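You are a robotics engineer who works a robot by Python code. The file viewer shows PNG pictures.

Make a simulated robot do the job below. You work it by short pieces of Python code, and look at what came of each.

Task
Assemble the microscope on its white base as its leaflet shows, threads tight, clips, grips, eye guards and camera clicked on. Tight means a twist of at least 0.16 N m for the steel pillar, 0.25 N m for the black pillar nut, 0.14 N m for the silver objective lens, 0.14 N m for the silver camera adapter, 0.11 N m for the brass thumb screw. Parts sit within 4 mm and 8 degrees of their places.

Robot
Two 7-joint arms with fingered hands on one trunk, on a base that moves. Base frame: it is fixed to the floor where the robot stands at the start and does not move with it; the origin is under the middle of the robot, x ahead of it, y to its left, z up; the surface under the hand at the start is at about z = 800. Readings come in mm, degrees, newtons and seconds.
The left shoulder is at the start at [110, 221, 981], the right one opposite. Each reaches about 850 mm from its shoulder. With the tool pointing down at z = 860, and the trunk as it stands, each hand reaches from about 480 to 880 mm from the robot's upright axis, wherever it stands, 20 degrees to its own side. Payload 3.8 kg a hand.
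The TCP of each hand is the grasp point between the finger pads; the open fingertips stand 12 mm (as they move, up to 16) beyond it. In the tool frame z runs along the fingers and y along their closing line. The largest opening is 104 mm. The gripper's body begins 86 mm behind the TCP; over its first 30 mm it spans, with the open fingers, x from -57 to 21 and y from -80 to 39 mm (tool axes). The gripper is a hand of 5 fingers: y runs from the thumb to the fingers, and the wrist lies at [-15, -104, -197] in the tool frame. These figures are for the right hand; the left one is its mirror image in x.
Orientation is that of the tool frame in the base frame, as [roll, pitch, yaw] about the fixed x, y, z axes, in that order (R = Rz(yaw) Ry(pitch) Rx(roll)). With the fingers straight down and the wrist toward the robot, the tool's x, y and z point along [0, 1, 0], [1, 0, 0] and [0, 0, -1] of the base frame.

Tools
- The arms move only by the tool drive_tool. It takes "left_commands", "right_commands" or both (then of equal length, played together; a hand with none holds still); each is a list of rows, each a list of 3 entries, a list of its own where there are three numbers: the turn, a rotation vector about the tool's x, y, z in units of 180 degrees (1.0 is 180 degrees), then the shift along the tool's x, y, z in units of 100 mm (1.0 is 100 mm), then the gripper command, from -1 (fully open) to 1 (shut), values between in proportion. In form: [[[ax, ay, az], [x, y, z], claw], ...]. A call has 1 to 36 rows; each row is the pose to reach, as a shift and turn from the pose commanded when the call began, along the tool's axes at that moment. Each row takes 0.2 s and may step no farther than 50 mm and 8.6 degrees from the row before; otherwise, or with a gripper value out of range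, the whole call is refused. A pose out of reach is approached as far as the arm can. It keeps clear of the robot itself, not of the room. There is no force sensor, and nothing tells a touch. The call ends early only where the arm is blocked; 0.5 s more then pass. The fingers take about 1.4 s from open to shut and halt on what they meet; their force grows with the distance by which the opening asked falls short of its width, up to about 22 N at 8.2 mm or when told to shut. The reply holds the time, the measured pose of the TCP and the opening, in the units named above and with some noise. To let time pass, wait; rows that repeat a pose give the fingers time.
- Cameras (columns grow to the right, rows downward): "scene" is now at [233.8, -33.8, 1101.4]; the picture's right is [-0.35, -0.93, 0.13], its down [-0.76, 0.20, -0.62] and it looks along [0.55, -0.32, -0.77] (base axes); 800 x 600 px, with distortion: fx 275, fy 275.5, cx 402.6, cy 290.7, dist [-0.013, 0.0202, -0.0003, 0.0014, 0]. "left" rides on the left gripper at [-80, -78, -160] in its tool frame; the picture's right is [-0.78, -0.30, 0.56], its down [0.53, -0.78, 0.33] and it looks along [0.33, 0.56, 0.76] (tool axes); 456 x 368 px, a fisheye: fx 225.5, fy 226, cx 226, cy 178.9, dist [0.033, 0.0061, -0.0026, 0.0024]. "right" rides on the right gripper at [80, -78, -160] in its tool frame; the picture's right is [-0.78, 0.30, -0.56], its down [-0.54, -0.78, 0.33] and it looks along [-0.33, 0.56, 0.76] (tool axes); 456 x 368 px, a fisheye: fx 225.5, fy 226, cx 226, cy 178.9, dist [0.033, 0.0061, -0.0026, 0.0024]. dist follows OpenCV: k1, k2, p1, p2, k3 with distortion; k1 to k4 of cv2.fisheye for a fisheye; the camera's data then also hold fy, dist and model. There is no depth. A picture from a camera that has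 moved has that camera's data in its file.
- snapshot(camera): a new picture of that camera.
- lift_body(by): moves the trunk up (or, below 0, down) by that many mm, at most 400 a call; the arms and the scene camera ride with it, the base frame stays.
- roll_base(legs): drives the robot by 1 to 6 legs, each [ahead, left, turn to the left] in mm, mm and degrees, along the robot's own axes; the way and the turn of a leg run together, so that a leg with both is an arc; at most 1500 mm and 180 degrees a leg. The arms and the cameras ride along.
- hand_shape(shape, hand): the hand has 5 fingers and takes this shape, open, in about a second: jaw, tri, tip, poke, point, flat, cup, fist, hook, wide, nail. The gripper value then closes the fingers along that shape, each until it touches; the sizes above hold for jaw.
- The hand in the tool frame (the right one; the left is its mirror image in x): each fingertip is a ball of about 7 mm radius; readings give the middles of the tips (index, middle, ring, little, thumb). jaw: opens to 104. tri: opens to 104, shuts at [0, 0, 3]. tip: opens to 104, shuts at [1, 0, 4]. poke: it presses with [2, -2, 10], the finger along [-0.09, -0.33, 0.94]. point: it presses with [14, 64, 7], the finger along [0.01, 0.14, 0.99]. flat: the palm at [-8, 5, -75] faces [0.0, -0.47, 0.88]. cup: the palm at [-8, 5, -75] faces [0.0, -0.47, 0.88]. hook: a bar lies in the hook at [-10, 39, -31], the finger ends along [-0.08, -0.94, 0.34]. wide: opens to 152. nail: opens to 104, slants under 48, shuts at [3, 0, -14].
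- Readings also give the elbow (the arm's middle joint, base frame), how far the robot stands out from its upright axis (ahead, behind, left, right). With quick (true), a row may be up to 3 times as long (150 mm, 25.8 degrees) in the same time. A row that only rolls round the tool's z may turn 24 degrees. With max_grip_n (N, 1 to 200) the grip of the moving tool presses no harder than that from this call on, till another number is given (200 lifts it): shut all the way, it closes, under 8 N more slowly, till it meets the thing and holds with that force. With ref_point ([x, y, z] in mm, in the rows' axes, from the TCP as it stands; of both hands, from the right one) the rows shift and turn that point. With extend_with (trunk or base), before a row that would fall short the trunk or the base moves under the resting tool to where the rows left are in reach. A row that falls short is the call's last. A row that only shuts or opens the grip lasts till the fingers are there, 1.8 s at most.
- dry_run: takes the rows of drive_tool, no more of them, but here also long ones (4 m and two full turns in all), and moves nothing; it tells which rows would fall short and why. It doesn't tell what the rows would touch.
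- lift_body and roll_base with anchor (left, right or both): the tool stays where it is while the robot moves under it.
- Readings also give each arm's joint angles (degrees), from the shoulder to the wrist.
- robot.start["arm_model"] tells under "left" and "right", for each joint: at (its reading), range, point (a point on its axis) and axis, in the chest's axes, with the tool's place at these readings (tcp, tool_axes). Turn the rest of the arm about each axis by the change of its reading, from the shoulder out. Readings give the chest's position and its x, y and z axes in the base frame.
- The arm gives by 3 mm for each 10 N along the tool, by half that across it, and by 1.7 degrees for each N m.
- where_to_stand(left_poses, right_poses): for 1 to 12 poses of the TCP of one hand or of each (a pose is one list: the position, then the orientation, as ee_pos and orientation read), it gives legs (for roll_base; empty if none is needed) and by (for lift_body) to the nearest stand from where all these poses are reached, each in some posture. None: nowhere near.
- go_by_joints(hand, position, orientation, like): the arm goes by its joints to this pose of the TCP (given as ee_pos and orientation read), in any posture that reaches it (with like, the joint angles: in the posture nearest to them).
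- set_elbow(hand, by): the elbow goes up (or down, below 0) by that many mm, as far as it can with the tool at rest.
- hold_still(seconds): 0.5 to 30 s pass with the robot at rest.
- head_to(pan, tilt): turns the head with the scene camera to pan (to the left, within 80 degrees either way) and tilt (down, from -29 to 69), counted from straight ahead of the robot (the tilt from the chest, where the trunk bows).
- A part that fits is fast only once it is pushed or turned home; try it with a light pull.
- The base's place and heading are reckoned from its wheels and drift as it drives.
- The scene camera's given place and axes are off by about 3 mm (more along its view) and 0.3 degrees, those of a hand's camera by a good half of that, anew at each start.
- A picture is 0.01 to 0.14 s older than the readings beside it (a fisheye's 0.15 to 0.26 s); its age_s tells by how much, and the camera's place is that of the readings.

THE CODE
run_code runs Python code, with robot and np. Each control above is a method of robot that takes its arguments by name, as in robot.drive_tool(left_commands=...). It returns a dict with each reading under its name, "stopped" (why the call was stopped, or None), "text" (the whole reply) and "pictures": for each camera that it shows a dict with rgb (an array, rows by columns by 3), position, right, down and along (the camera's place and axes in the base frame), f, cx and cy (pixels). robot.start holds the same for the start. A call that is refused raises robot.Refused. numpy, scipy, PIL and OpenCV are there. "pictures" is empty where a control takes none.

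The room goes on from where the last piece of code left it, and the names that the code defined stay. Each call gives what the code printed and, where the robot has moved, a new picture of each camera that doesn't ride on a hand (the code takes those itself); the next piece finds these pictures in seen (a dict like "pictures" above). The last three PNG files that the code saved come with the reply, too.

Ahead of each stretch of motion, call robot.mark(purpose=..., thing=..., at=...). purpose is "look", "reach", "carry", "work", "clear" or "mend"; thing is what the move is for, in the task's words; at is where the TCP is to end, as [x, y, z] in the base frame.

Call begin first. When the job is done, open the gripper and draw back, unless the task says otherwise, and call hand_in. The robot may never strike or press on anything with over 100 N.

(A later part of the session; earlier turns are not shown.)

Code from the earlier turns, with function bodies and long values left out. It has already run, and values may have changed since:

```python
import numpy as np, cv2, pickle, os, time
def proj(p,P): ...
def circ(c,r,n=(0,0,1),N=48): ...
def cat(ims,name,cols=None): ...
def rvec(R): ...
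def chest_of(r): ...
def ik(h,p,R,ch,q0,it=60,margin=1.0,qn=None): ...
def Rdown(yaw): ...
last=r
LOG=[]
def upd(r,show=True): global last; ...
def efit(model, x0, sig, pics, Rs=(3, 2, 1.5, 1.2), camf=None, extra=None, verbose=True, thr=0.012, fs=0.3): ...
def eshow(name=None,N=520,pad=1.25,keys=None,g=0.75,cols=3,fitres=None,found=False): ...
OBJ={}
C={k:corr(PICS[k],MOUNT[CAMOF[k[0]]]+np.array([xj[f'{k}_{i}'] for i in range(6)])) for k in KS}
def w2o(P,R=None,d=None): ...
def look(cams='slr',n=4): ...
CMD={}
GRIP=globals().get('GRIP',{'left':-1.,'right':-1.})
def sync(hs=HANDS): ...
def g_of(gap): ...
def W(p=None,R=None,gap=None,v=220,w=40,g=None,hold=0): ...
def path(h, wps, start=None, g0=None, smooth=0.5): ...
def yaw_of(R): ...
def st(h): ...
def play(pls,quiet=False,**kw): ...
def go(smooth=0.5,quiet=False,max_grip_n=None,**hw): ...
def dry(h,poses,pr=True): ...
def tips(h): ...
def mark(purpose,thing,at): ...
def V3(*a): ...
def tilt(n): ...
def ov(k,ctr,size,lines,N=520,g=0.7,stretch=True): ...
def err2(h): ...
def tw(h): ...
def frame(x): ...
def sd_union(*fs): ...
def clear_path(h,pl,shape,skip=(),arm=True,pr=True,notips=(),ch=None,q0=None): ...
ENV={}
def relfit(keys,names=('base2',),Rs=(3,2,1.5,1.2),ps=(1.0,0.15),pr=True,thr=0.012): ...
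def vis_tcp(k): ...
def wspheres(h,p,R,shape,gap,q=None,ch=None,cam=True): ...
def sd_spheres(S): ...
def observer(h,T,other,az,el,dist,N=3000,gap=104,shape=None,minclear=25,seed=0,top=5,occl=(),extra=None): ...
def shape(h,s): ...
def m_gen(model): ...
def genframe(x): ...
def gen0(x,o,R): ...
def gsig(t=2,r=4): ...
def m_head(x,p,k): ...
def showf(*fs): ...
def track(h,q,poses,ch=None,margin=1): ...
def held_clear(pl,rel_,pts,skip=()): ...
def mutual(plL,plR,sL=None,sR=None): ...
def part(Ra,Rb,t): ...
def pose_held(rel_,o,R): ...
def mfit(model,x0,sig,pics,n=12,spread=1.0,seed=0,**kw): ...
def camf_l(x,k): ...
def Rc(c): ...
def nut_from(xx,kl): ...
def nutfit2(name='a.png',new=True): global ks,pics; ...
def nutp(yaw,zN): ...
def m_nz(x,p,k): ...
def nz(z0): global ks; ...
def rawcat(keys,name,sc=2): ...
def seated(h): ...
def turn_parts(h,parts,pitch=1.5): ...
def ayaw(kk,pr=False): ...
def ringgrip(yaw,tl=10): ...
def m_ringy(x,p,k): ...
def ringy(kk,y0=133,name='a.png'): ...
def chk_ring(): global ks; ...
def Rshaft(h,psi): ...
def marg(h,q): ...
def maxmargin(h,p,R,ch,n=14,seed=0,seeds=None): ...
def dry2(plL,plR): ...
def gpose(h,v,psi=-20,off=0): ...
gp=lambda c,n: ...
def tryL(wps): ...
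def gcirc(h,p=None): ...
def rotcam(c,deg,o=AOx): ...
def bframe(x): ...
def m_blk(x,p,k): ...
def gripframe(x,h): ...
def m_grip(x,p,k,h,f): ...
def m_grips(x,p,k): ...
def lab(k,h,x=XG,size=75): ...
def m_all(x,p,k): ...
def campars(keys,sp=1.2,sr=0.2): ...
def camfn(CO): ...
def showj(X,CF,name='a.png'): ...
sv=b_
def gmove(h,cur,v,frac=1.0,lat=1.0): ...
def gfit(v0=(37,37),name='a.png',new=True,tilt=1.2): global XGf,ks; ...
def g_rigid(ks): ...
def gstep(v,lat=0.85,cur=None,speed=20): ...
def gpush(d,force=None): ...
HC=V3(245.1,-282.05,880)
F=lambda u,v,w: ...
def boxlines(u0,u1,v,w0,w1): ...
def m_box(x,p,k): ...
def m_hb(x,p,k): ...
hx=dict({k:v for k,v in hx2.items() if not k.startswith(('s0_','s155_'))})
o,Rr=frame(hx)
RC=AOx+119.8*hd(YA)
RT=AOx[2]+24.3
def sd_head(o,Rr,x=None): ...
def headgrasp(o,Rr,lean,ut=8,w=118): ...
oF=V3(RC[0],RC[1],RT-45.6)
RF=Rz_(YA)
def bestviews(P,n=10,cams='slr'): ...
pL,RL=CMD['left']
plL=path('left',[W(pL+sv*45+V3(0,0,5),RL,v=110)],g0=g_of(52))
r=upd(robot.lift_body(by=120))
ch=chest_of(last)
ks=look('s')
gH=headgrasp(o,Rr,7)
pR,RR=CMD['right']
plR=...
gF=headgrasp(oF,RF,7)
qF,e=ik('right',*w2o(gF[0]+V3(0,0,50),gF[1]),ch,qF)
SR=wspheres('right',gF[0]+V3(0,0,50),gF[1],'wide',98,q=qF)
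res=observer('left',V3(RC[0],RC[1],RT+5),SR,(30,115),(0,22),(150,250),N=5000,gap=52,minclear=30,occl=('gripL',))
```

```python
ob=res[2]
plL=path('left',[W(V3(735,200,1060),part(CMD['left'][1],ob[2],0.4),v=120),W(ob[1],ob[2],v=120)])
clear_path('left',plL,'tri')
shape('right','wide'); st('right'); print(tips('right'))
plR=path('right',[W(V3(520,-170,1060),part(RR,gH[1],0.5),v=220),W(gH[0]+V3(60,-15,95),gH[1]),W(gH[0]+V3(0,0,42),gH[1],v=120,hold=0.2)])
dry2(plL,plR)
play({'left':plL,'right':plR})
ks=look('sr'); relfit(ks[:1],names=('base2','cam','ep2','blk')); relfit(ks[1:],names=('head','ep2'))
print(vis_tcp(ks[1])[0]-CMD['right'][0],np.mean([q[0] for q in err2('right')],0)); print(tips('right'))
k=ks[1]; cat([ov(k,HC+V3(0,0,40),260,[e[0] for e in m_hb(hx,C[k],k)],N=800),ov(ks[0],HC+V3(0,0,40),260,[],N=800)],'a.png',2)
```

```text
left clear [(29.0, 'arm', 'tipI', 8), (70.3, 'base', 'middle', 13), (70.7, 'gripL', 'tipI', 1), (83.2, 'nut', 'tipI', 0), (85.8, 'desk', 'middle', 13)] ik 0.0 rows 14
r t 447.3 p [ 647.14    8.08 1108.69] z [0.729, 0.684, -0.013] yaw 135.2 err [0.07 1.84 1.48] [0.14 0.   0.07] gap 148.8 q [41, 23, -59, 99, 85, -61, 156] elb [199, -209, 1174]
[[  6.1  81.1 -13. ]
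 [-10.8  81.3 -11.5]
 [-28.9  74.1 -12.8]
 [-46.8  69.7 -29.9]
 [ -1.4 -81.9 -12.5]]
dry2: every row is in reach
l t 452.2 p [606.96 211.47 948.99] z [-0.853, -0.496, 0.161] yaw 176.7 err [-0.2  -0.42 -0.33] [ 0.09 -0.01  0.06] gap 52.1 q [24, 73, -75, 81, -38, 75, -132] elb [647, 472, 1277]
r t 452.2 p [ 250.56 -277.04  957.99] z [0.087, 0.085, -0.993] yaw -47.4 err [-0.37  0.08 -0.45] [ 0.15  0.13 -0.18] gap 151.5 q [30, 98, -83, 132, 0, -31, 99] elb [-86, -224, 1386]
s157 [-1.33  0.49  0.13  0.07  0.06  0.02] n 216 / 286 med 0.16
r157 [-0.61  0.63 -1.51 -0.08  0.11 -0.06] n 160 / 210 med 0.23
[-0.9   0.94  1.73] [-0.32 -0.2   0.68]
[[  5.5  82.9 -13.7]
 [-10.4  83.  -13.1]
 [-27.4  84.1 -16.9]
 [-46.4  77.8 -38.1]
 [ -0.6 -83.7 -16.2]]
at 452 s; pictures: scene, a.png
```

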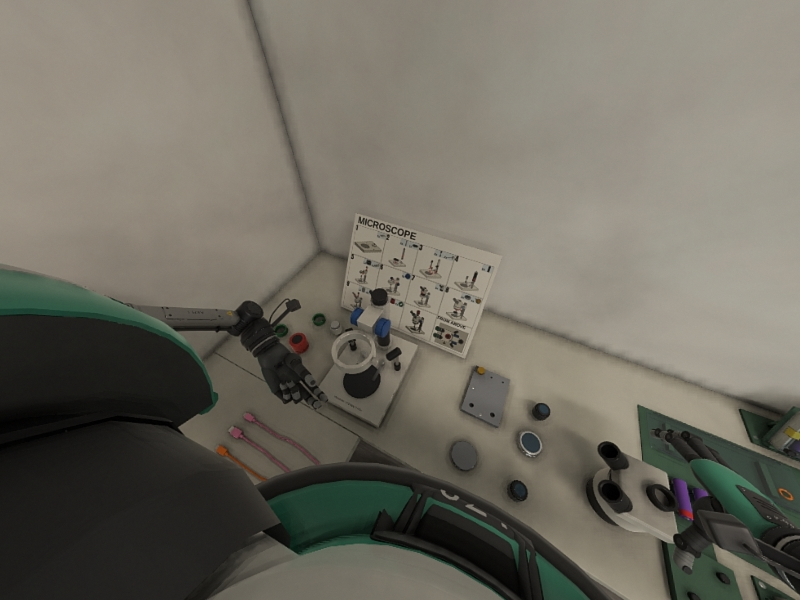

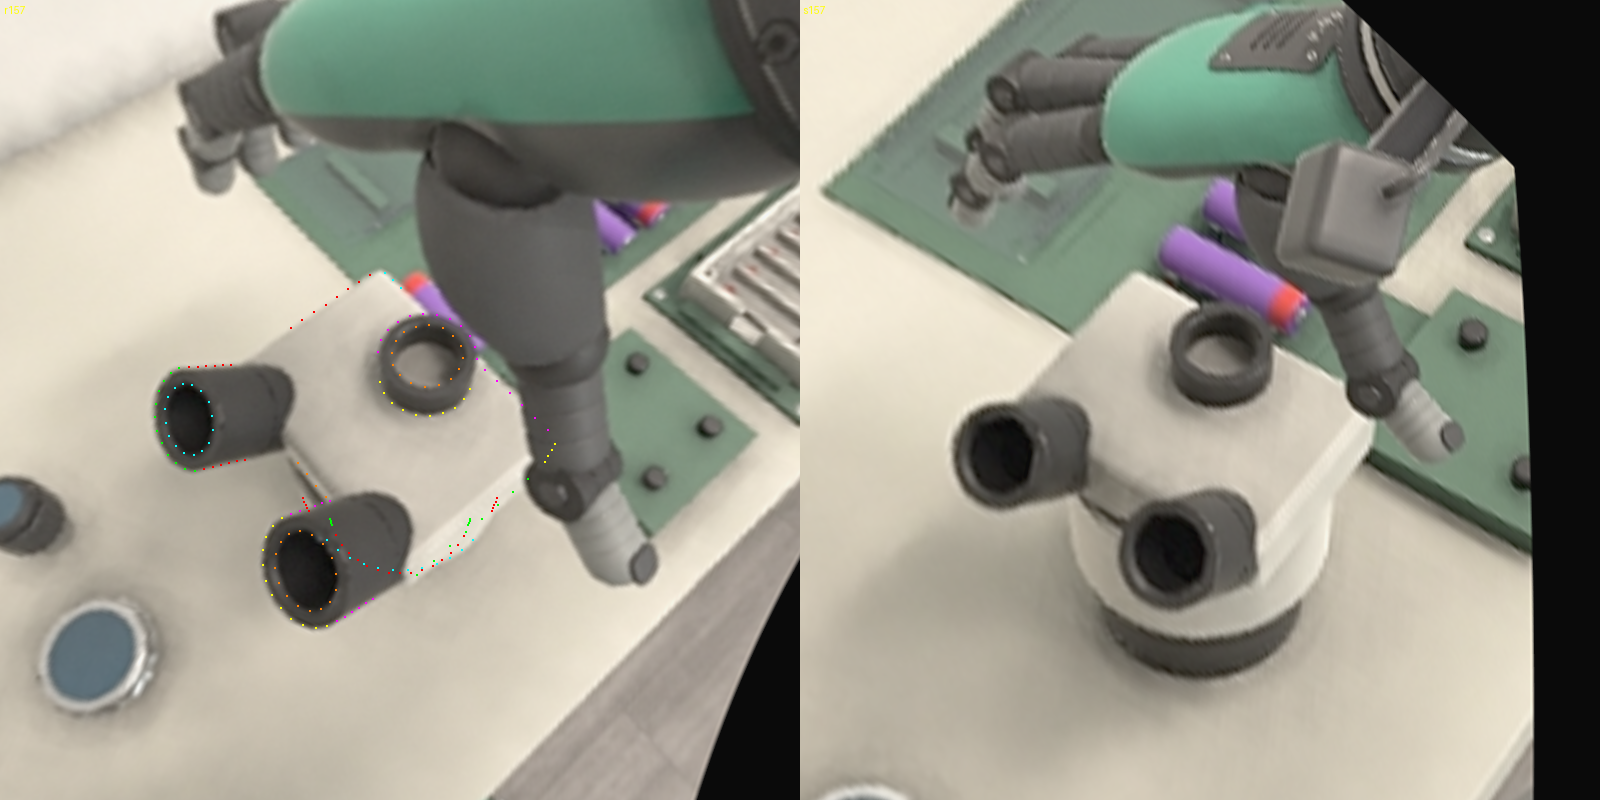

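```python
e=V3(-0.6,0.4,1.0)
gp_=(gH[0]-e+V3(0,0,-1.5),gH[1])
go(right=[W(*gp_,g=-0.58,v=70)]); print(tips('right'))
play({'right':[gp_+(1.0,)]},max_grip_n=200); print(tips('right'))
ks=look('sr'); relfit(ks[:1],names=('base2','cam','ep2','blk')); relfit(ks[1:],names=('head','ep2'))
k=ks[1]; cat([ov(k,HC+V3(0,0,40),220,[e[0] for e in m_hb(hx,C[k],k)],N=800),ov(ks[0],HC+V3(0,0,40),220,[e[0] for e in m_hb(hx,C[ks[0]],ks[0])],N=800)],'a.png',2)
```

```text
r t 453.8 p [ 250.95 -276.14  914.29] z [0.087, 0.085, -0.993] yaw -47.4 err [-0.57  1.38  0.35] [ 0.15  0.13 -0.18] gap 124.5 q [28, 90, -86, 125, -9, -31, 105] elb [-74, -231, 1354]
[[  5.2  66.1  -1.6]
 [-11.4  67.1  -0.9]
 [-27.3  67.3  -3.3]
 [-43.4  65.3 -24.9]
 [ -0.1 -68.2  -3.9]]
r t 455.5 p [ 250.26 -277.74  916.39] z [0.091, 0.084, -0.992] yaw -47.2 err [-1.26 -0.22  2.45] [ 0.07 -0.07 -0.01] gap 96.7 q [28, 91, -85, 125, -9, -31, 105] elb [-74, -233, 1352]
[[  6.2  58.9   2.9]
 [-11.2  55.4   3.5]
 [-28.1  56.1   0.1]
 [-43.6  50.2 -15.5]
 [ -0.4 -56.1   2.3]]
s158 [-1.29  0.54 -0.01  0.07  0.06  0.02] n 210 / 286 med 0.16
r158 [-1.7   1.48  0.27 -0.05  0.26 -0.04] n 135 / 210 med 0.28
at 455 s; pictures: scene, a.png
```

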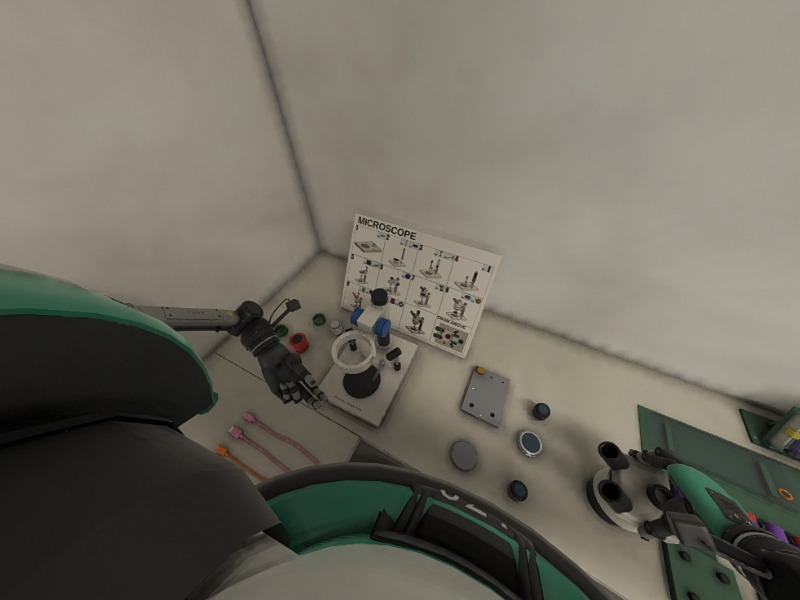

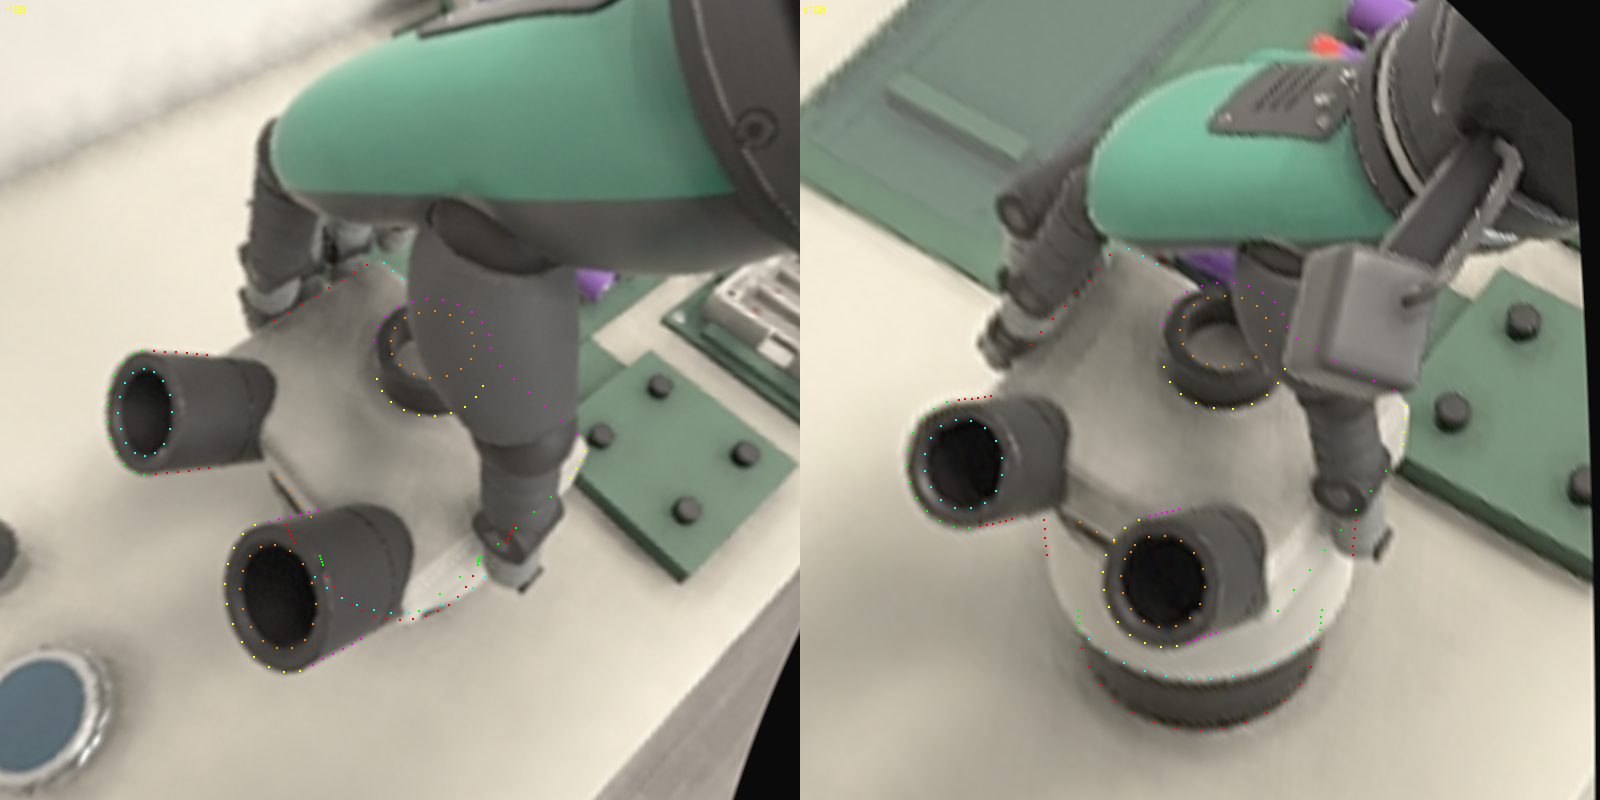

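```python
pv,Rv=vis_tcp(ks[1]); print(pv-CMD['right'][0])
HREL0=(Rv.T@(o-pv),Rv.T@Rr)
HCAM0=(Rc(C[ks[1]]).T@(o-C[ks[1]]['position']),Rc(C[ks[1]]).T@Rr)
OBJ['head_']=OBJ.pop('head'); ENV.pop('head')
mark('carry','head',gF[0])
p,R=CMD['right']
go(right=[W(p+V3(0,0,12),v=40),W(p+V3(12,0,32),v=70,hold=0.3)]); print(tips('right'))
ks=look('sr'); relfit(ks[:1],names=('base2','cam','ep2','blk','holder')); 
def headpose_cam(k,rel): return C[k]['position']+Rc(C[k])@rel[0],Rc(C[k])@rel[1]
oh,Rh=headpose_cam(ks[1],HCAM0)
g_head=m_gen(m_head)
xh=gen0(dict(hx,noser=0,bodyr=0,portr=0,ports=0),oh,Rh)
xh=efit(g_head,xh,gsig(2,1.5) if False else dict(dx=2,dy=2,dz=2,a=1.5,b=1.5,c=1.5),{k:C[k] for k in ks},Rs=(3,2,1.2)); eshow('a.png',N=800)
oh,Rh=genframe(xh); print(oh,tilt(Rh[:,2]),np.degrees(np.arctan2(Rh[1,0],Rh[0,0])))
```

```text
[-1.4   0.82  2.14]
r t 457.8 p [ 263.17 -278.87  946.39] z [0.088, 0.086, -0.992] yaw -47.3 err [-0.36 -1.35  0.45] [ 0.21  0.06 -0.08] gap 96.5 q [30, 94, -82, 130, 0, -33, 98] elb [-80, -233, 1367]
[[  6.3  57.8   3.1]
 [-11.2  55.4   3.5]
 [-27.   55.2  -0.3]
 [-42.7  48.2 -15.1]
 [  0.2 -57.3   1.8]]
s159 [-0.48  0.1   0.05  0.03 -0.    0.01] n 277 / 350 med 0.14
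dx=-2.84±0.20 dy=-1.85±0.21 dz=-1.21±0.18 a=-1.12±0.08 b=1.10±0.08 c=0.03±0.09
   {'s159': (109, 115, 0.17), 'r159': (78, 80, 0.34)}
[ 253.99 -284.71  827.68] {'tx': np.float64(1.2149325019528547), 'ty': np.float64(0.6687524355845599)} 42.8334069086851
at 458 s; pictures: scene, a.png
```

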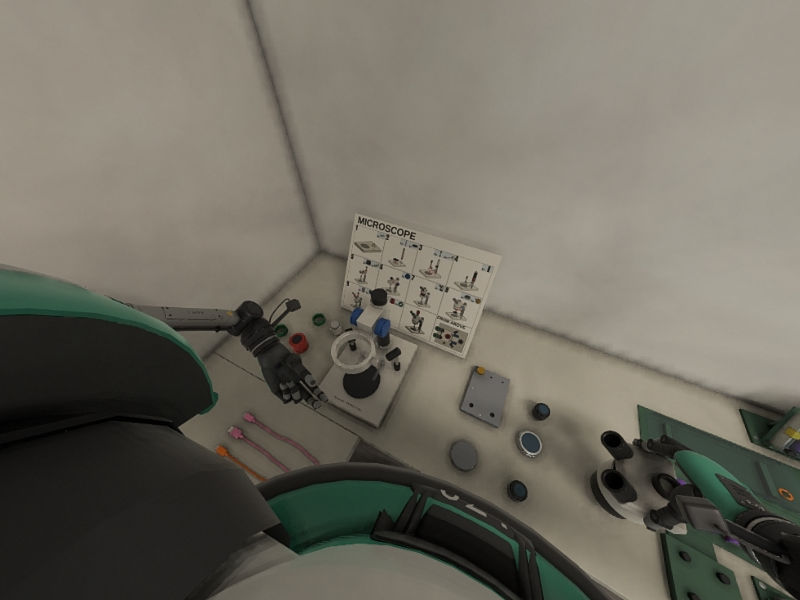

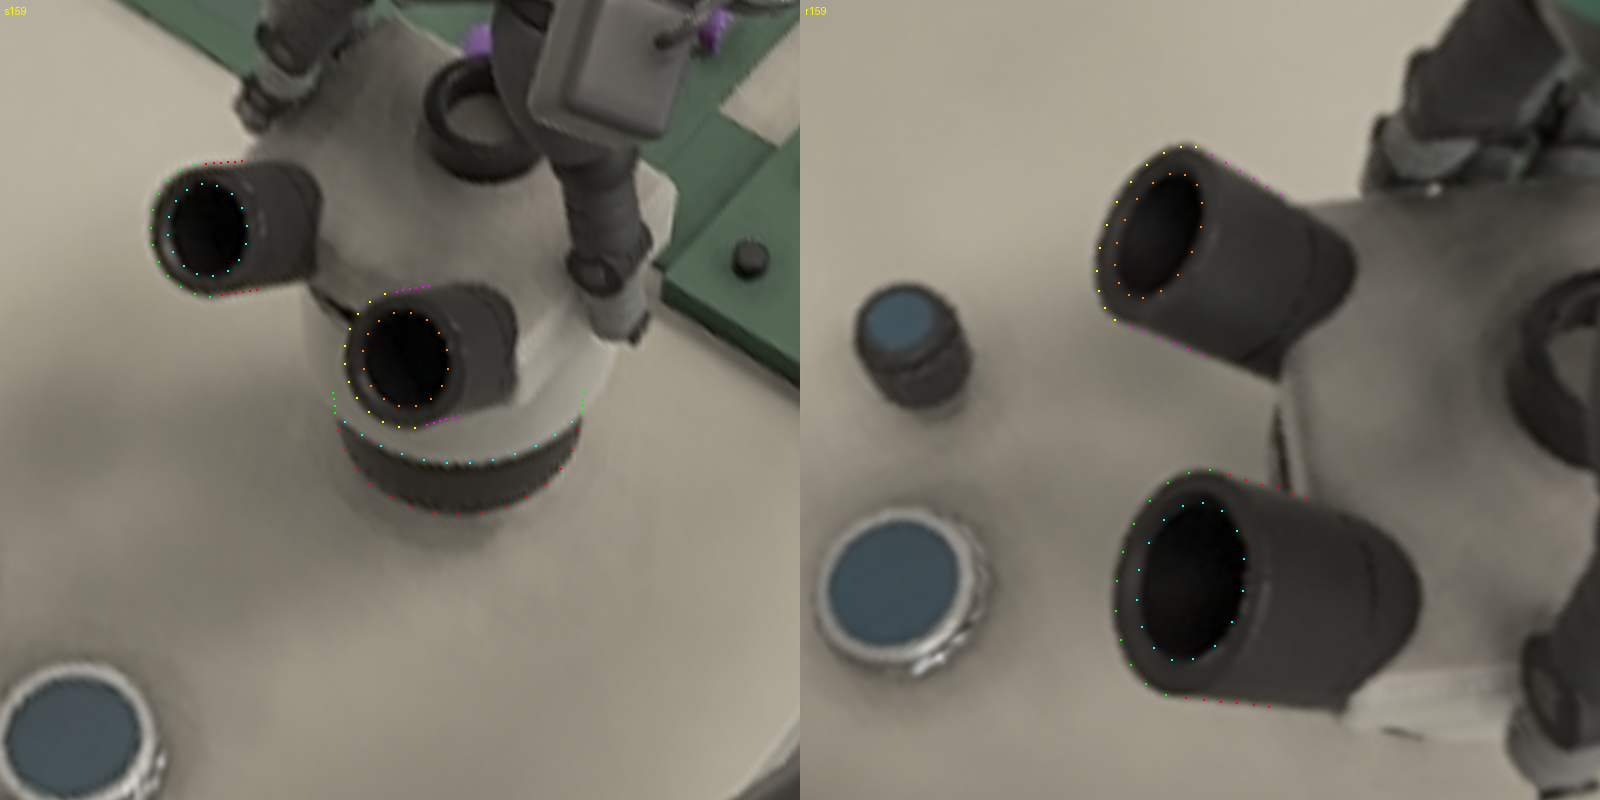

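```python
p,R=CMD['right']; HREL=(R.T@(oh-p),R.T@Rh)
fH=pose_held(HREL,V3(RC[0],RC[1],RT+25),RF); print(fH)
plR=path('right',[W(V3(400,-265,1020),part(R,fH[1],0.25),v=170,w=30),W(V3(560,-40,1135),part(R,fH[1],0.75),v=170,w=30),W(fH[0]+V3(-8,-8,14),fH[1],v=150,w=30),W(*fH,v=60,hold=0.3)],smooth=0.7)
def headpts(o,Rr):
    F=lambda u,v,w:o+Rr@V3(u,v,w); n=Rr[:,2]
    return np.vstack([circ(F(0,0,0),38,n,20),circ(F(0,0,46),46,n,20)]+[[F(u,v,w)] for u in (-31,41) for v in (-49,49) for w in (98,125)]+[[F(78,v,125)] for v in (-32,32)])
clear_path('right',[(p_,R_,g_of(98)) for p_,R_,g in plR],'wide'); held_clear(plR,HREL,headpts); mutual([CMD['left']+(GRIP['left'],)],[(p_,R_,g_of(98)) for p_,R_,g in plR]); t=dry('right',plR+[(fH[0]-V3(0,0,72),fH[1])])
SL=wspheres('left',*CMD['left'],'tri',52,q=np.array(last['left_joint angles']))
print(min(sd_spheres(SL)(headpts(p_+R_@HREL[0],R_@HREL[1])).min() for p_,R_,g in plR+[(fH[0]-V3(0,0,72),fH[1],0)]))
if 'every row' in t:
    play({'right':plR}); print(tips('right'))
    ks=look('slr'); relfit(ks[:1],names=('base2','cam','ep2','holder','sleeve')); relfit(ks[1:2],names=('base2','sleeve','lampL'))
    oh=CMD['right'][0]+CMD['right'][1]@HREL[0]
    L=[circ(oh,38),circ(oh+V3(0,0,45.6),46),circ(V3(RC[0],RC[1],RT),47.1),circ(V3(RC[0],RC[1],RT),38.2)]
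    cat([ov(k,V3(RC[0],RC[1],1010),230,L,N=660) for k in ks],'a.png',3)
```

```text
(array([ 653.47,  124.04, 1120.24]), array([[-0.67,  0.74, -0.09],
       [ 0.73,  0.67,  0.11],
       [ 0.15,  0.01, -0.99]]))
right clear [(107.3, 'nut', 'ring', 18), (113.1, 'arm', 'ring', 24), (117.7, 'gripL', 'ring', 24), (120.7, 'pillar', 'ring', 18), (121.1, 'gripR', 'ring', 17)] ik 0.0 rows 26
held [(7.8, 'arm', 20), (19.1, 'gripR', 19), (24.1, 'gripL', 25), (29.8, 'desk', 0)]
mutual (139.2, 24, (np.int64(17), np.int64(10)))
right dry: every row is in reach
51.656560372458344
r t 463.1 p [ 652.93  123.61 1122.09] z [-0.097, 0.111, -0.989] yaw 42.4 err [-0.54 -0.43  1.85] [0.02 0.21 0.03] gap 0.2 q [69, -2, -79, 87, 76, -62, 0] elb [343, -170, 1274]
[[  7.8   3.4   3.5]
 [-11.2   2.4   3.4]
 [-27.1   4.4   0.7]
 [-42.5   5.7 -12.2]
 [ -0.6   6.5  -1. ]]
s160 [-0.95  0.06  0.49  0.04  0.05  0.06] n 214 / 297 med 0.15
l160 [ 0.84  2.23 -0.94  0.04 -0.14  0.02] n 64 / 199 med 0.16
at 463 s; pictures: scene, a.png
```

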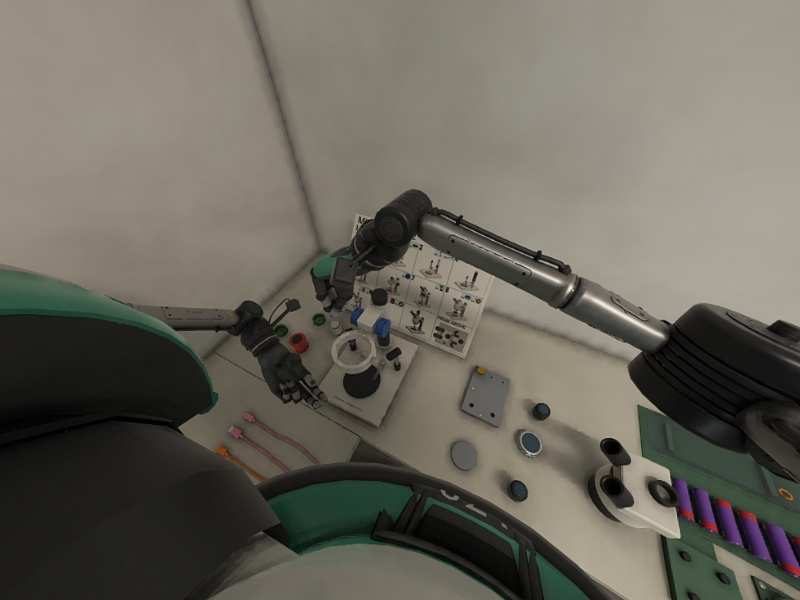

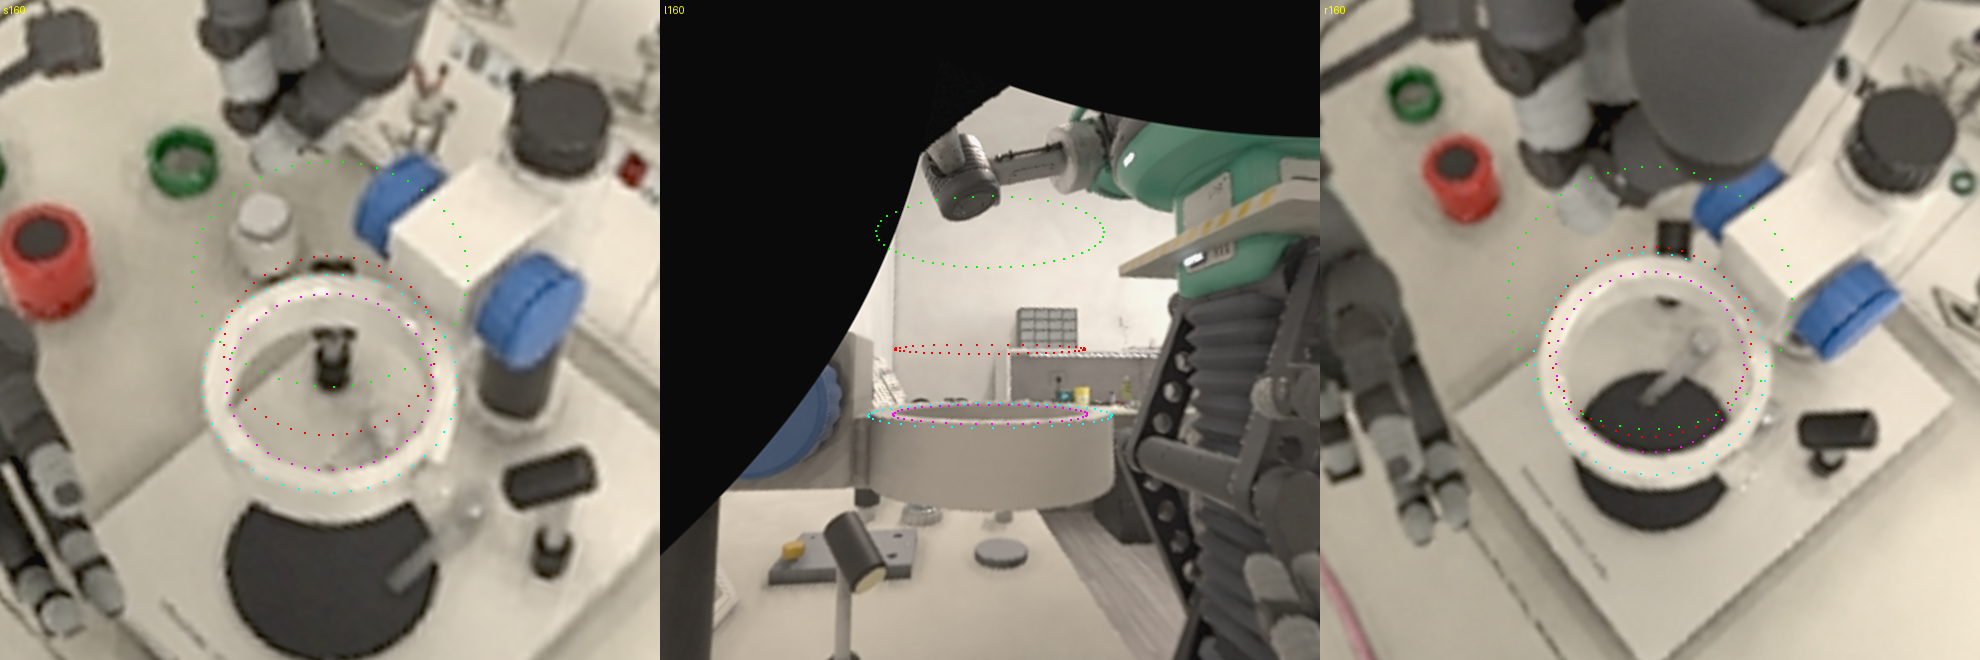

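```python
k=ks[0]
xh=mfit(m_head,dict(hx,x=248,y=-286,yaw=43),dict(x=6,y=6,yaw=4),{k:C[k]},n=12,spread=1,Rs=(4,3,2,1.2))
xh=efit(m_hb,xh,dict(x=2,y=2,yaw=2,tx=1,ty=1,z=0.5),{k:C[k]},Rs=(2,1.5,1.2)); eshow('a.png',N=800)
cat([ov(kk,V3(240,-300,850),380,[],N=800) for kk in ('s156',k)],'b.png',2)
print([ (l['t'],l['right_finger_gap']) for l in LOG[-14:]])
```

```text
x=248.16±0.08 y=-290.07±0.09 yaw=42.19±0.10
   {'s160': (148, 153, 0.14)}
score (137, 153)
x=248.07±0.17 y=-289.84±0.29 z=798.71±0.38 yaw=42.17±0.09 tx=0.03±0.08 ty=-0.01±0.08
   {'s160': (187, 196, 0.15)}
[(438.1, 31.4), (439.1, 30.8), (440.0, 31.0), (440.7, 31.0), (442.0, 30.8), (442.7, 30.5), (444.4, 52.1), (446.4, 52.1), (447.3, 148.8), (452.2, 151.5), (453.8, 124.5), (455.5, 96.7), (457.8, 96.5), (463.1, 0.2)]
at 463 s; pictures: a.png, b.png
```

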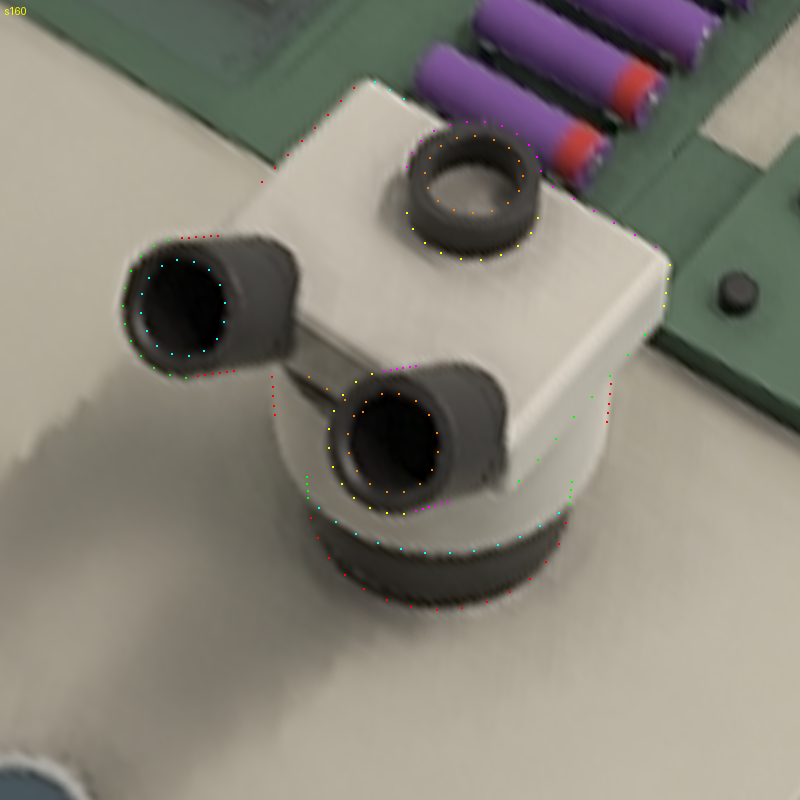

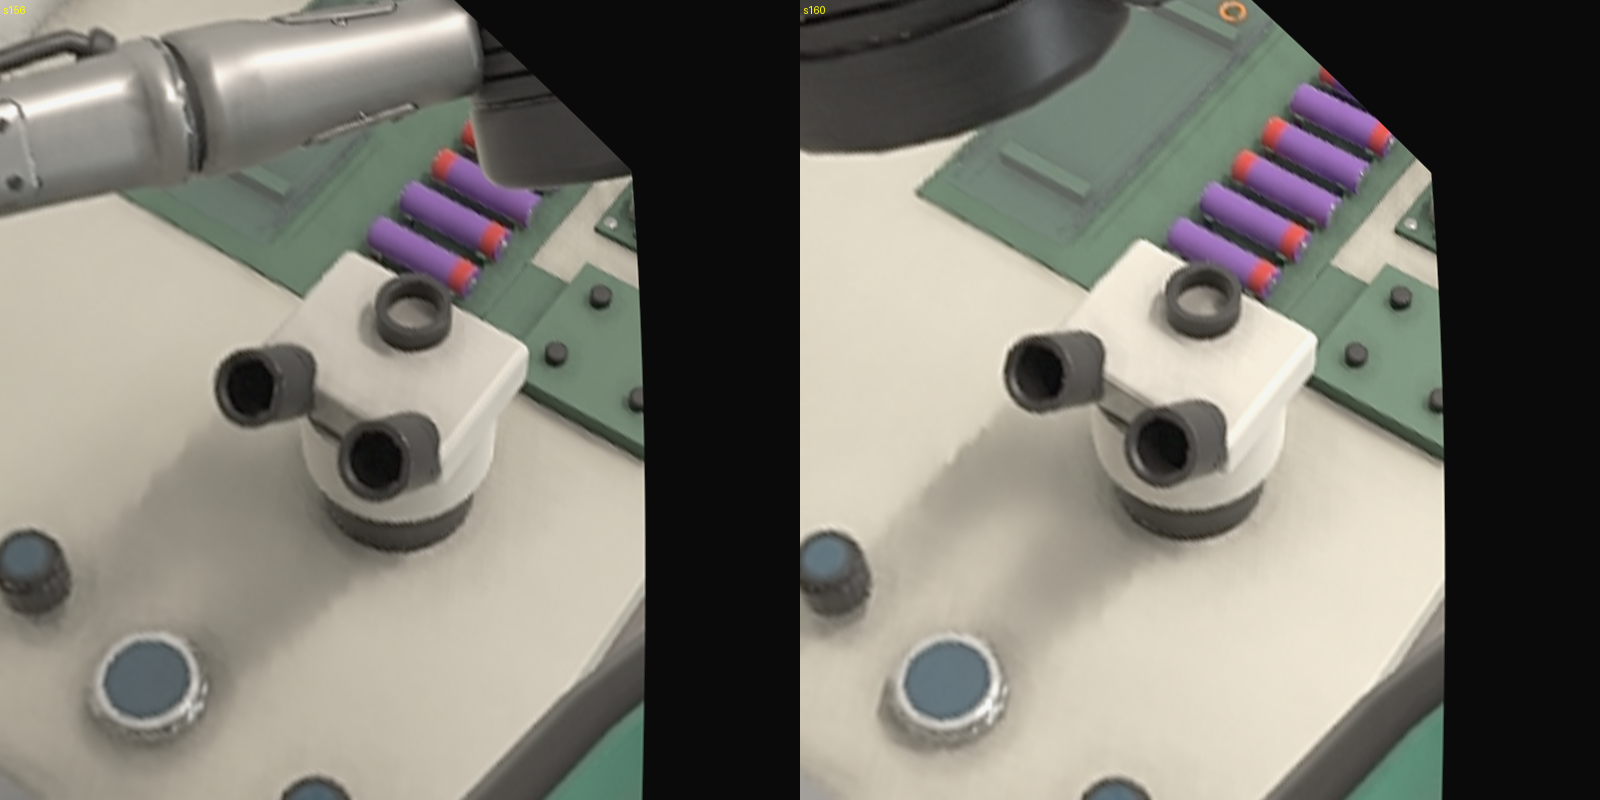

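```python
hx.update(x=248.1,y=-290.0,yaw=42.2,z=798.5); o,Rr=frame(hx); OBJ['head']=(m_head,hx,None,None); ENV['head']=sd_head(o,Rr)
ch=chest_of(last); print(ch[0])
def portgrasp(o,Rr,rel): # rel: heading of tool y in the head's frame
    return o+Rr@V3(hx['pu'],0,125.2+7.3+3.7),Rr@Rdown(rel)
for rel in (0,-15,-30,-45,-90,-135,-150,-165,-180):
    out=[]
    for oo,RR_ in ((o,Rr),(o+V3(0,0,40),Rr),(oF,RF),(oF+V3(0,0,65),RF)):
        r=maxmargin('right',*portgrasp(oo,RR_,rel),ch,seeds=[np.array([40,80,-90,120,0,-35,100.]),np.array([70,0,-80,87,76,-62,0.]),np.array([70,30,-90,60,60,-80,-40.]),np.array([90,40,-110,110,60,-90,130.])]); out.append(r[0] if r else None)
    print(rel,out)
```

```text
[ 241.2  177.3 1375. ]
0 [(43, [10, 84, -47, 101, 121, -50, -96]), (38, [53, 90, -87, 106, 125, -50, -94]), None, None]
-15 [(36, [68, 89, -111, 106, 128, -35, -89]), (33, [50, 94, -87, 111, 125, -38, -84]), None, None]
-30 [(33, [69, 93, -114, 111, 123, -23, -74]), (28, [51, 98, -91, 116, 120, -27, -69]), (2, [80, -21, -98, 44, 124, -76, -87]), (4, [85, -19, -92, 49, 123, -80, -82])]
-45 [(28, [42, 95, -90, 116, 102, -11, -42]), (23, [78, 102, -118, 121, 95, -21, -36]), (10, [80, -13, -97, 58, 118, -64, -69]), (11, [84, -12, -90, 62, 117, -69, -63])]
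-90 [(16, [78, 94, -131, 128, 1, -37, 90]), (10, [90, 103, -135, 134, 14, -39, 73]), (22, [76, -1, -94, 85, 75, -48, 3]), (22, [79, -1, -87, 88, 77, -56, 3])]
-135 [(15, [80, 77, -132, 129, 16, -75, 131]), (9, [88, 83, -134, 135, 19, -78, 125]), (18, [67, -5, -90, 93, 35, -73, 61]), (17, [74, -6, -86, 96, 43, -78, 61])]
-150 [(17, [38, 75, -85, 127, 20, -88, 133]), (11, [87, 76, -130, 133, 29, -87, 139]), (13, [75, -10, -97, 90, 38, -79, 82]), (13, [73, -10, -86, 93, 38, -88, 75])]
-165 [(19, [38, 71, -81, 123, 28, -96, 143]), (15, [85, 71, -126, 129, 40, -92, 151]), (8, [73, -15, -96, 86, 36, -89, 93]), (8, [72, -15, -86, 89, 35, -98, 87])]
-180 [(16, [50, 67, -92, 119, 40, -99, 156]), (14, [70, 70, -107, 124, 48, -100, 158]), (3, [63, -20, -90, 79, 26, -101, 98]), (2, [71, -21, -85, 82, 33, -106, 97])]
at 463 s; pictures: none, as the robot has not moved
```

```python
gP=portgrasp(o,Rr,-165); print(gP[0],yaw_of(gP[1]))
mark('mend','head',gP[0])
shape('right','tri')
p,R=CMD['right']
plR=path('right',[W(V3(520,-90,1100),Rdown(-30),gap=70),W(V3(330,-270,1020),Rdown(-105),gap=50),W(gP[0]+V3(0,0,45),gP[1],gap=46),W(gP[0]+V3(0,0,28),gP[1],v=80,hold=0.3)])
clear_path('right',plR+[gP+(g_of(46),)],'tri'); t=dry('right',plR+[gP]); print(track('right',np.array(last['right_joint angles']),plR+[gP+(0,)]))
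if 'every row' in t:
    play({'right':plR})
    ks=look('sr'); relfit(ks[:1],names=('base2','cam','ep2','blk','holder')); relfit(ks[1:],names=('head','ep2'))
    print(vis_tcp(ks[1])[0]-CMD['right'][0],np.mean([q[0] for q in err2('right')],0))
    k=ks[1]; cat([ov(k,o+V3(0,0,125),200,[e[0] for e in m_hb(hx,C[k],k)],N=800),ov(ks[0],o+V3(0,0,125),220,[e[0] for e in m_hb(hx,C[ks[0]],ks[0])],N=800)],'a.png',2)
```

```text
[ 239.08 -298.18  934.7 ] -122.8
right clear [(1.5, 'head', 'tipT', 26), (95.0, 'nut', 'tipM', 3), (95.6, 'arm', 'tipM', 3), (98.8, 'gripR', 'tipM', 4), (109.8, 'pillar', 'tipM', 3)] ik 0.0 rows 27
right dry: every row is in reach
(array([ 36.19,  70.55, -79.34, 123.13,  27.86, -96.07, 142.2 ]), np.float64(0.016201428060228937))
r t 469.6 p [ 237.16 -297.41  962.99] z [0.001, 0.001, -1.0] yaw -122.7 err [-1.92  0.77  0.29] [ 0.08 -0.05  0.11] gap 46.6 q [37, 74, -76, 128, 31, -99, 141] elb [-17, -254, 1289]
s161 [-1.17  0.38  0.1   0.06  0.06  0.02] n 278 / 350 med 0.16
r161 [0.64 0.43 1.75 0.12 0.21 0.12] n 137 / 210 med 0.32
[-3.78  0.25  0.81] [-1.59  0.24  1.27]
at 470 s; pictures: scene, a.png
```

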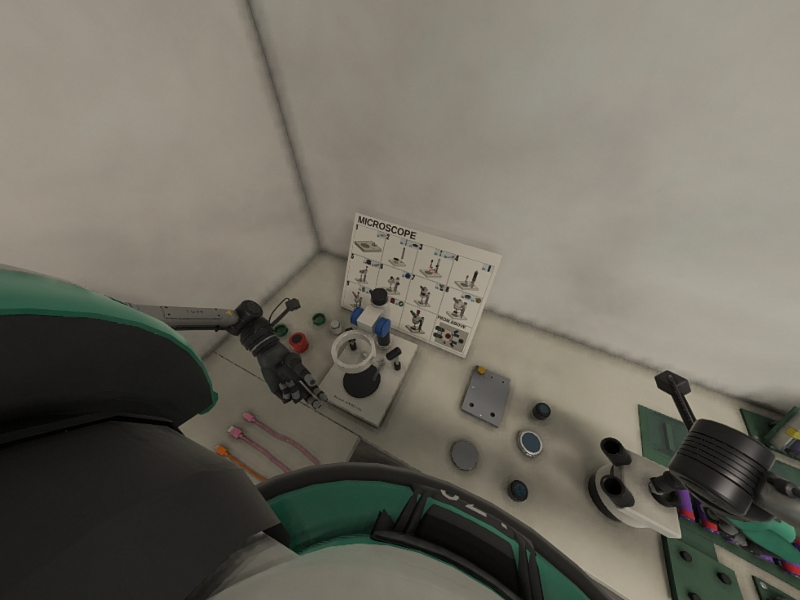

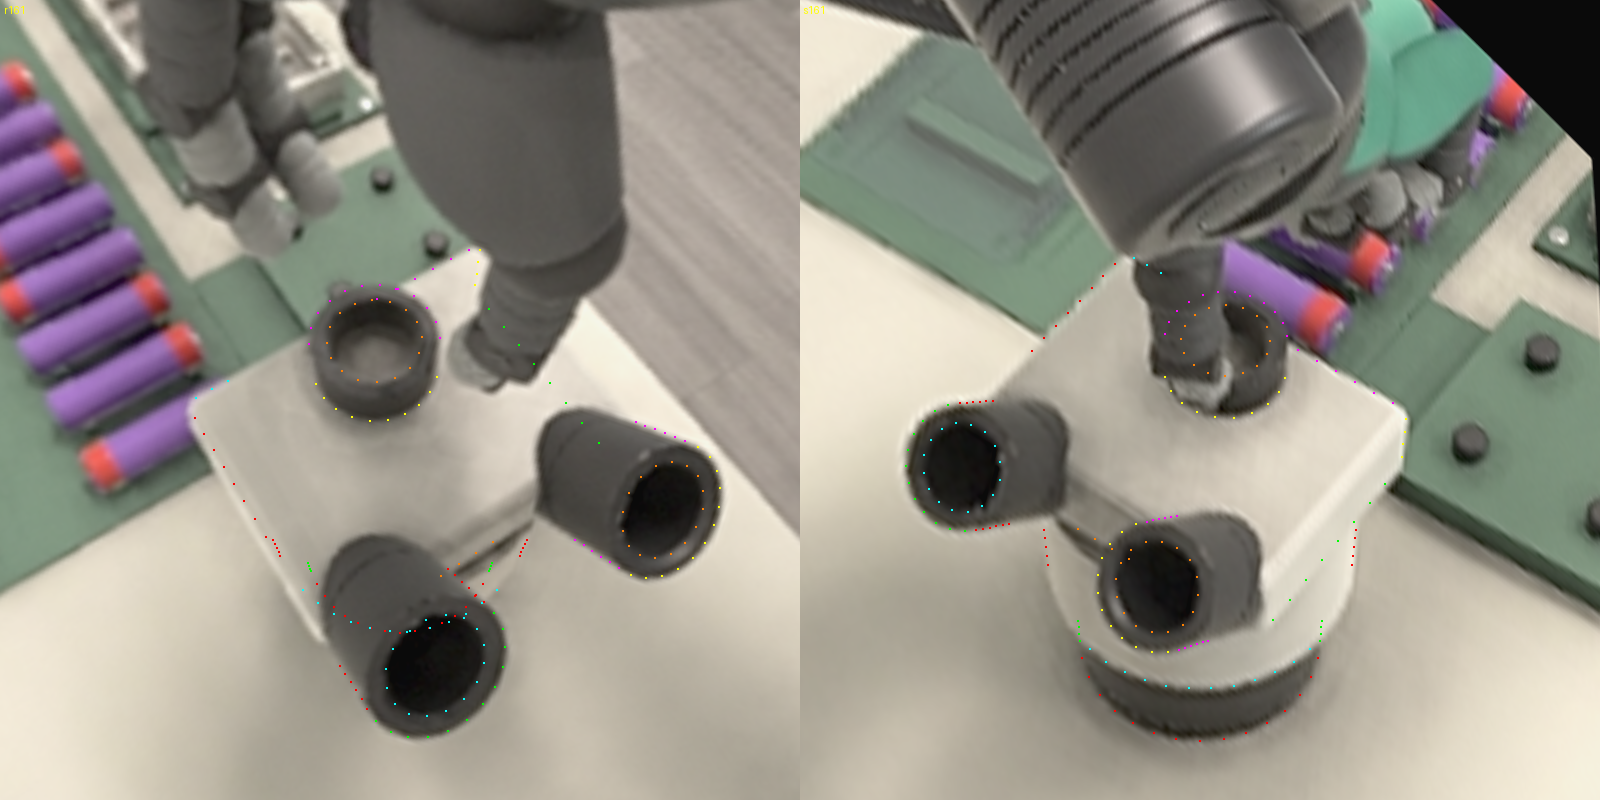

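```python
hx.update(noser=0,bodyr=0,ports=0)
k=ks[1]; relfit([k],names=('head',),ps=(2,0.3)); pv,Rv=vis_tcp(k); ev=pv-CMD['right'][0]; print(ev,np.degrees(rvec(Rv@CMD['right'][1].T)))
cat([ov(k,o+V3(0,0,125),170,[e[0] for e in m_head(hx,C[k],k)],N=900)],'a.png',1)
```

```text
r161 [0.95 0.16 1.55 0.07 0.09 0.01] n 102 / 118 med 0.27
[-3.61  0.22  1.  ] [ 0.03 -0.04 -0.02]
at 470 s; pictures: a.png
```

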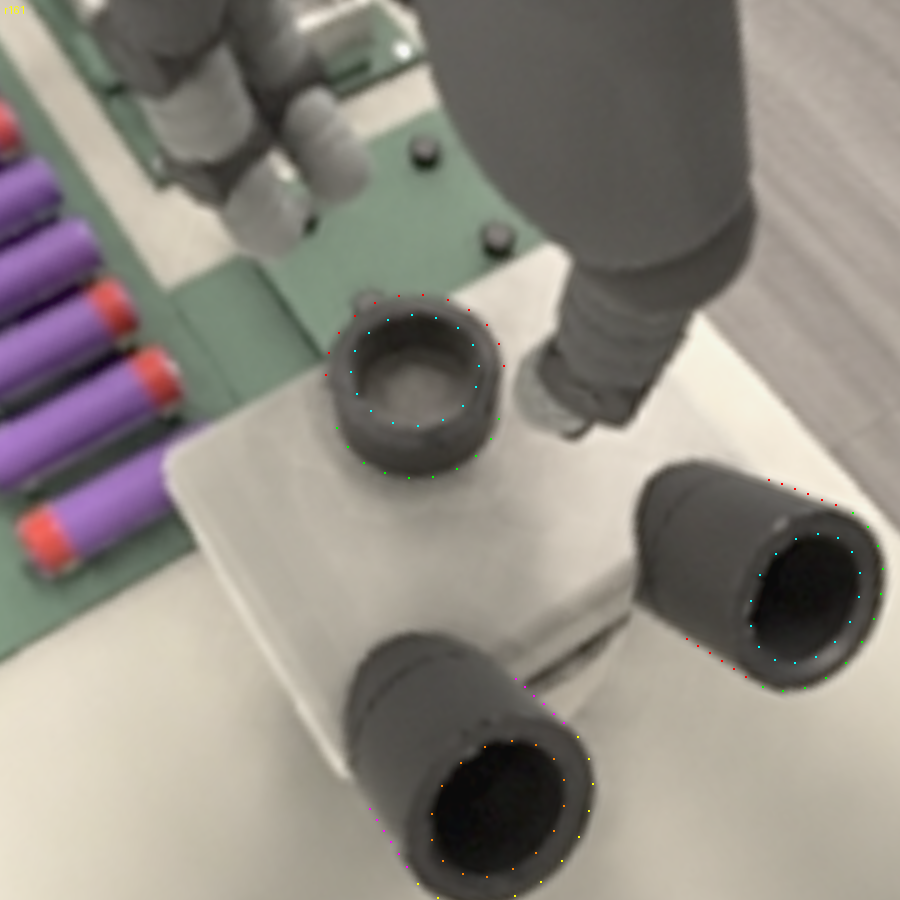

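```python
ev=V3(-3.2,0.3,1.0)
gp_=(gP[0]-ev+V3(0,0,0.0),gP[1])
go(right=[W(*gp_,gap=44,v=60)])
play({'right':[gp_+(1.0,)]*2},max_grip_n=200); tw('right')
def headfit(guess,cams='sr',name='a.png',**fl):
    global ks
    ks=look(cams); relfit(ks[:1],names=('base2','cam','ep2','blk','holder'),pr=False)
    x=gen0(dict(hx,**fl),*guess)
    x=efit(g_head,x,dict(dx=2,dy=2,dz=2,a=1.5,b=1.5,c=1.5),{k:C[k] for k in ks},Rs=(3,2,1.2),verbose=False); eshow(name,N=700)
    oh,Rh=genframe(x); print('head',oh,tilt(Rh[:,2]),np.degrees(np.arctan2(Rh[1,0],Rh[0,0]))); return oh,Rh
def inhand(k,guess):
    x=efit(g_head,gen0(dict(hx,portr=0),*guess),dict(dx=3,dy=3,dz=3,a=2,b=2,c=2),{k:C[k]},Rs=(3,2,1.2),verbose=False)
    oh,Rh=genframe(x); c=C[k]; rel=(Rc(c).T@(oh+Rh@V3(50,0,130)-c['position']),Rc(c).T@Rh); return rel
hp0=headfit((o,Rr),portr=0); k0=ks[1]
p,R=CMD['right']
play({'right':[(p+V3(0,0,2),R,1.0),(p+V3(0,0,4),R,1.0),(p+V3(0,0,5),R,1.0)]+[(p+V3(0,0,5),R,1.0)]*3}); tw('right')
hp1=headfit((o+V3(0,0,4),Rr),portr=0); k1=ks[1]
upd(robot.hold_still(seconds=2.5)); tw('right')
hp2=headfit(hp1,portr=0); k2=ks[1]
def flow(ka,kb,box):
    a=cv2.cvtColor(np.clip(C[ka]['rgb'],0,255).astype(np.float32),cv2.COLOR_RGB2GRAY); b=cv2.cvtColor(np.clip(C[kb]['rgb'],0,255).astype(np.float32),cv2.COLOR_RGB2GRAY)
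    x0,y0,x1,y1=box; Wm=np.eye(2,3,dtype=np.float32); Wm[:,2]=(x0,y0)
    cc,Wm=cv2.findTransformECC(a[y0:y1,x0:x1],b,Wm,cv2.MOTION_TRANSLATION,(3,100,1e-6),None,1); return (Wm[:,2]-(x0,y0)).round(2)
for s in (1,-1):
    u,v=proj(C[k0],(o+Rr@V3(62,s*32,138))[None])[0].astype(int); bx=(u-18,v-18,u+18,v+18); print(bx,flow(k0,k1,bx),flow(k1,k2,bx))
```

```text
r t 470.9 p [ 240.16 -296.59  936.79] z [0.002, 0.003, -1.0] yaw -122.7 err [-2.12  1.89  3.09] [ 0.17 -0.11  0.11] gap 44.9 q [35, 70, -77, 124, 28, -97, 142] elb [-9, -257, 1272]
r t 472.2 p [ 241.06 -295.79  936.79] z [0.004, 0.006, -1.0] yaw -122.7 err [-1.22  2.69  3.09] [ 0.34 -0.22  0.11] gap 30.0 q [35, 71, -77, 124, 28, -97, 142] elb [-11, -256, 1275]
   lag deg [0.11 0.11 0.11] pos [-1.82  2.17  3.61] gap 30.0 tips [  8.6  26.    4.2  -8.4  24.7   3.9  -0.3 -22.4   4. ]
head [ 247.98 -289.77  798.52] {'tx': np.float64(-0.009950295023407853), 'ty': np.float64(-0.35991138942274353)} 42.5251103379056
r t 473.6 p [ 241.36 -297.19  937.29] z [-0.003, 0.004, -1.0] yaw -122.7 err [-0.92  1.29 -1.41] [0.25 0.2  0.1 ] gap 24.7 q [35, 71, -77, 124, 28, -97, 142] elb [-11, -256, 1275]
   lag deg [0.1  0.21 0.11] pos [-1.97  0.89 -0.93] gap 24.7 tips [  9.2  23.2   3.9  -8.3  23.2   3.8  -1.  -16.7   3.3]
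head [ 246.23 -292.33  797.75] {'tx': np.float64(0.0742477438228742), 'ty': np.float64(-0.3657750200264374)} 43.76928068812654
   lag deg [0.2  0.25 0.19] pos [-1.75  0.94 -0.85] gap 24.7 tips [  9.2  23.2   3.9  -8.3  23.2   3.8   0.1 -16.8   2.8]
head [ 246.28 -292.12  798.24] {'tx': np.float64(0.18361731104921322), 'ty': np.float64(-0.41252530268526866)} 43.74775824280724
(np.int64(182), np.int64(293), np.int64(218), np.int64(329)) [ 2.22 -1.67] [ 0.12 -0.01]
(np.int64(117), np.int64(241), np.int64(153), np.int64(277)) [1.97 0.67] [0.08 0.28]
at 476 s; pictures: scene, a.png
```

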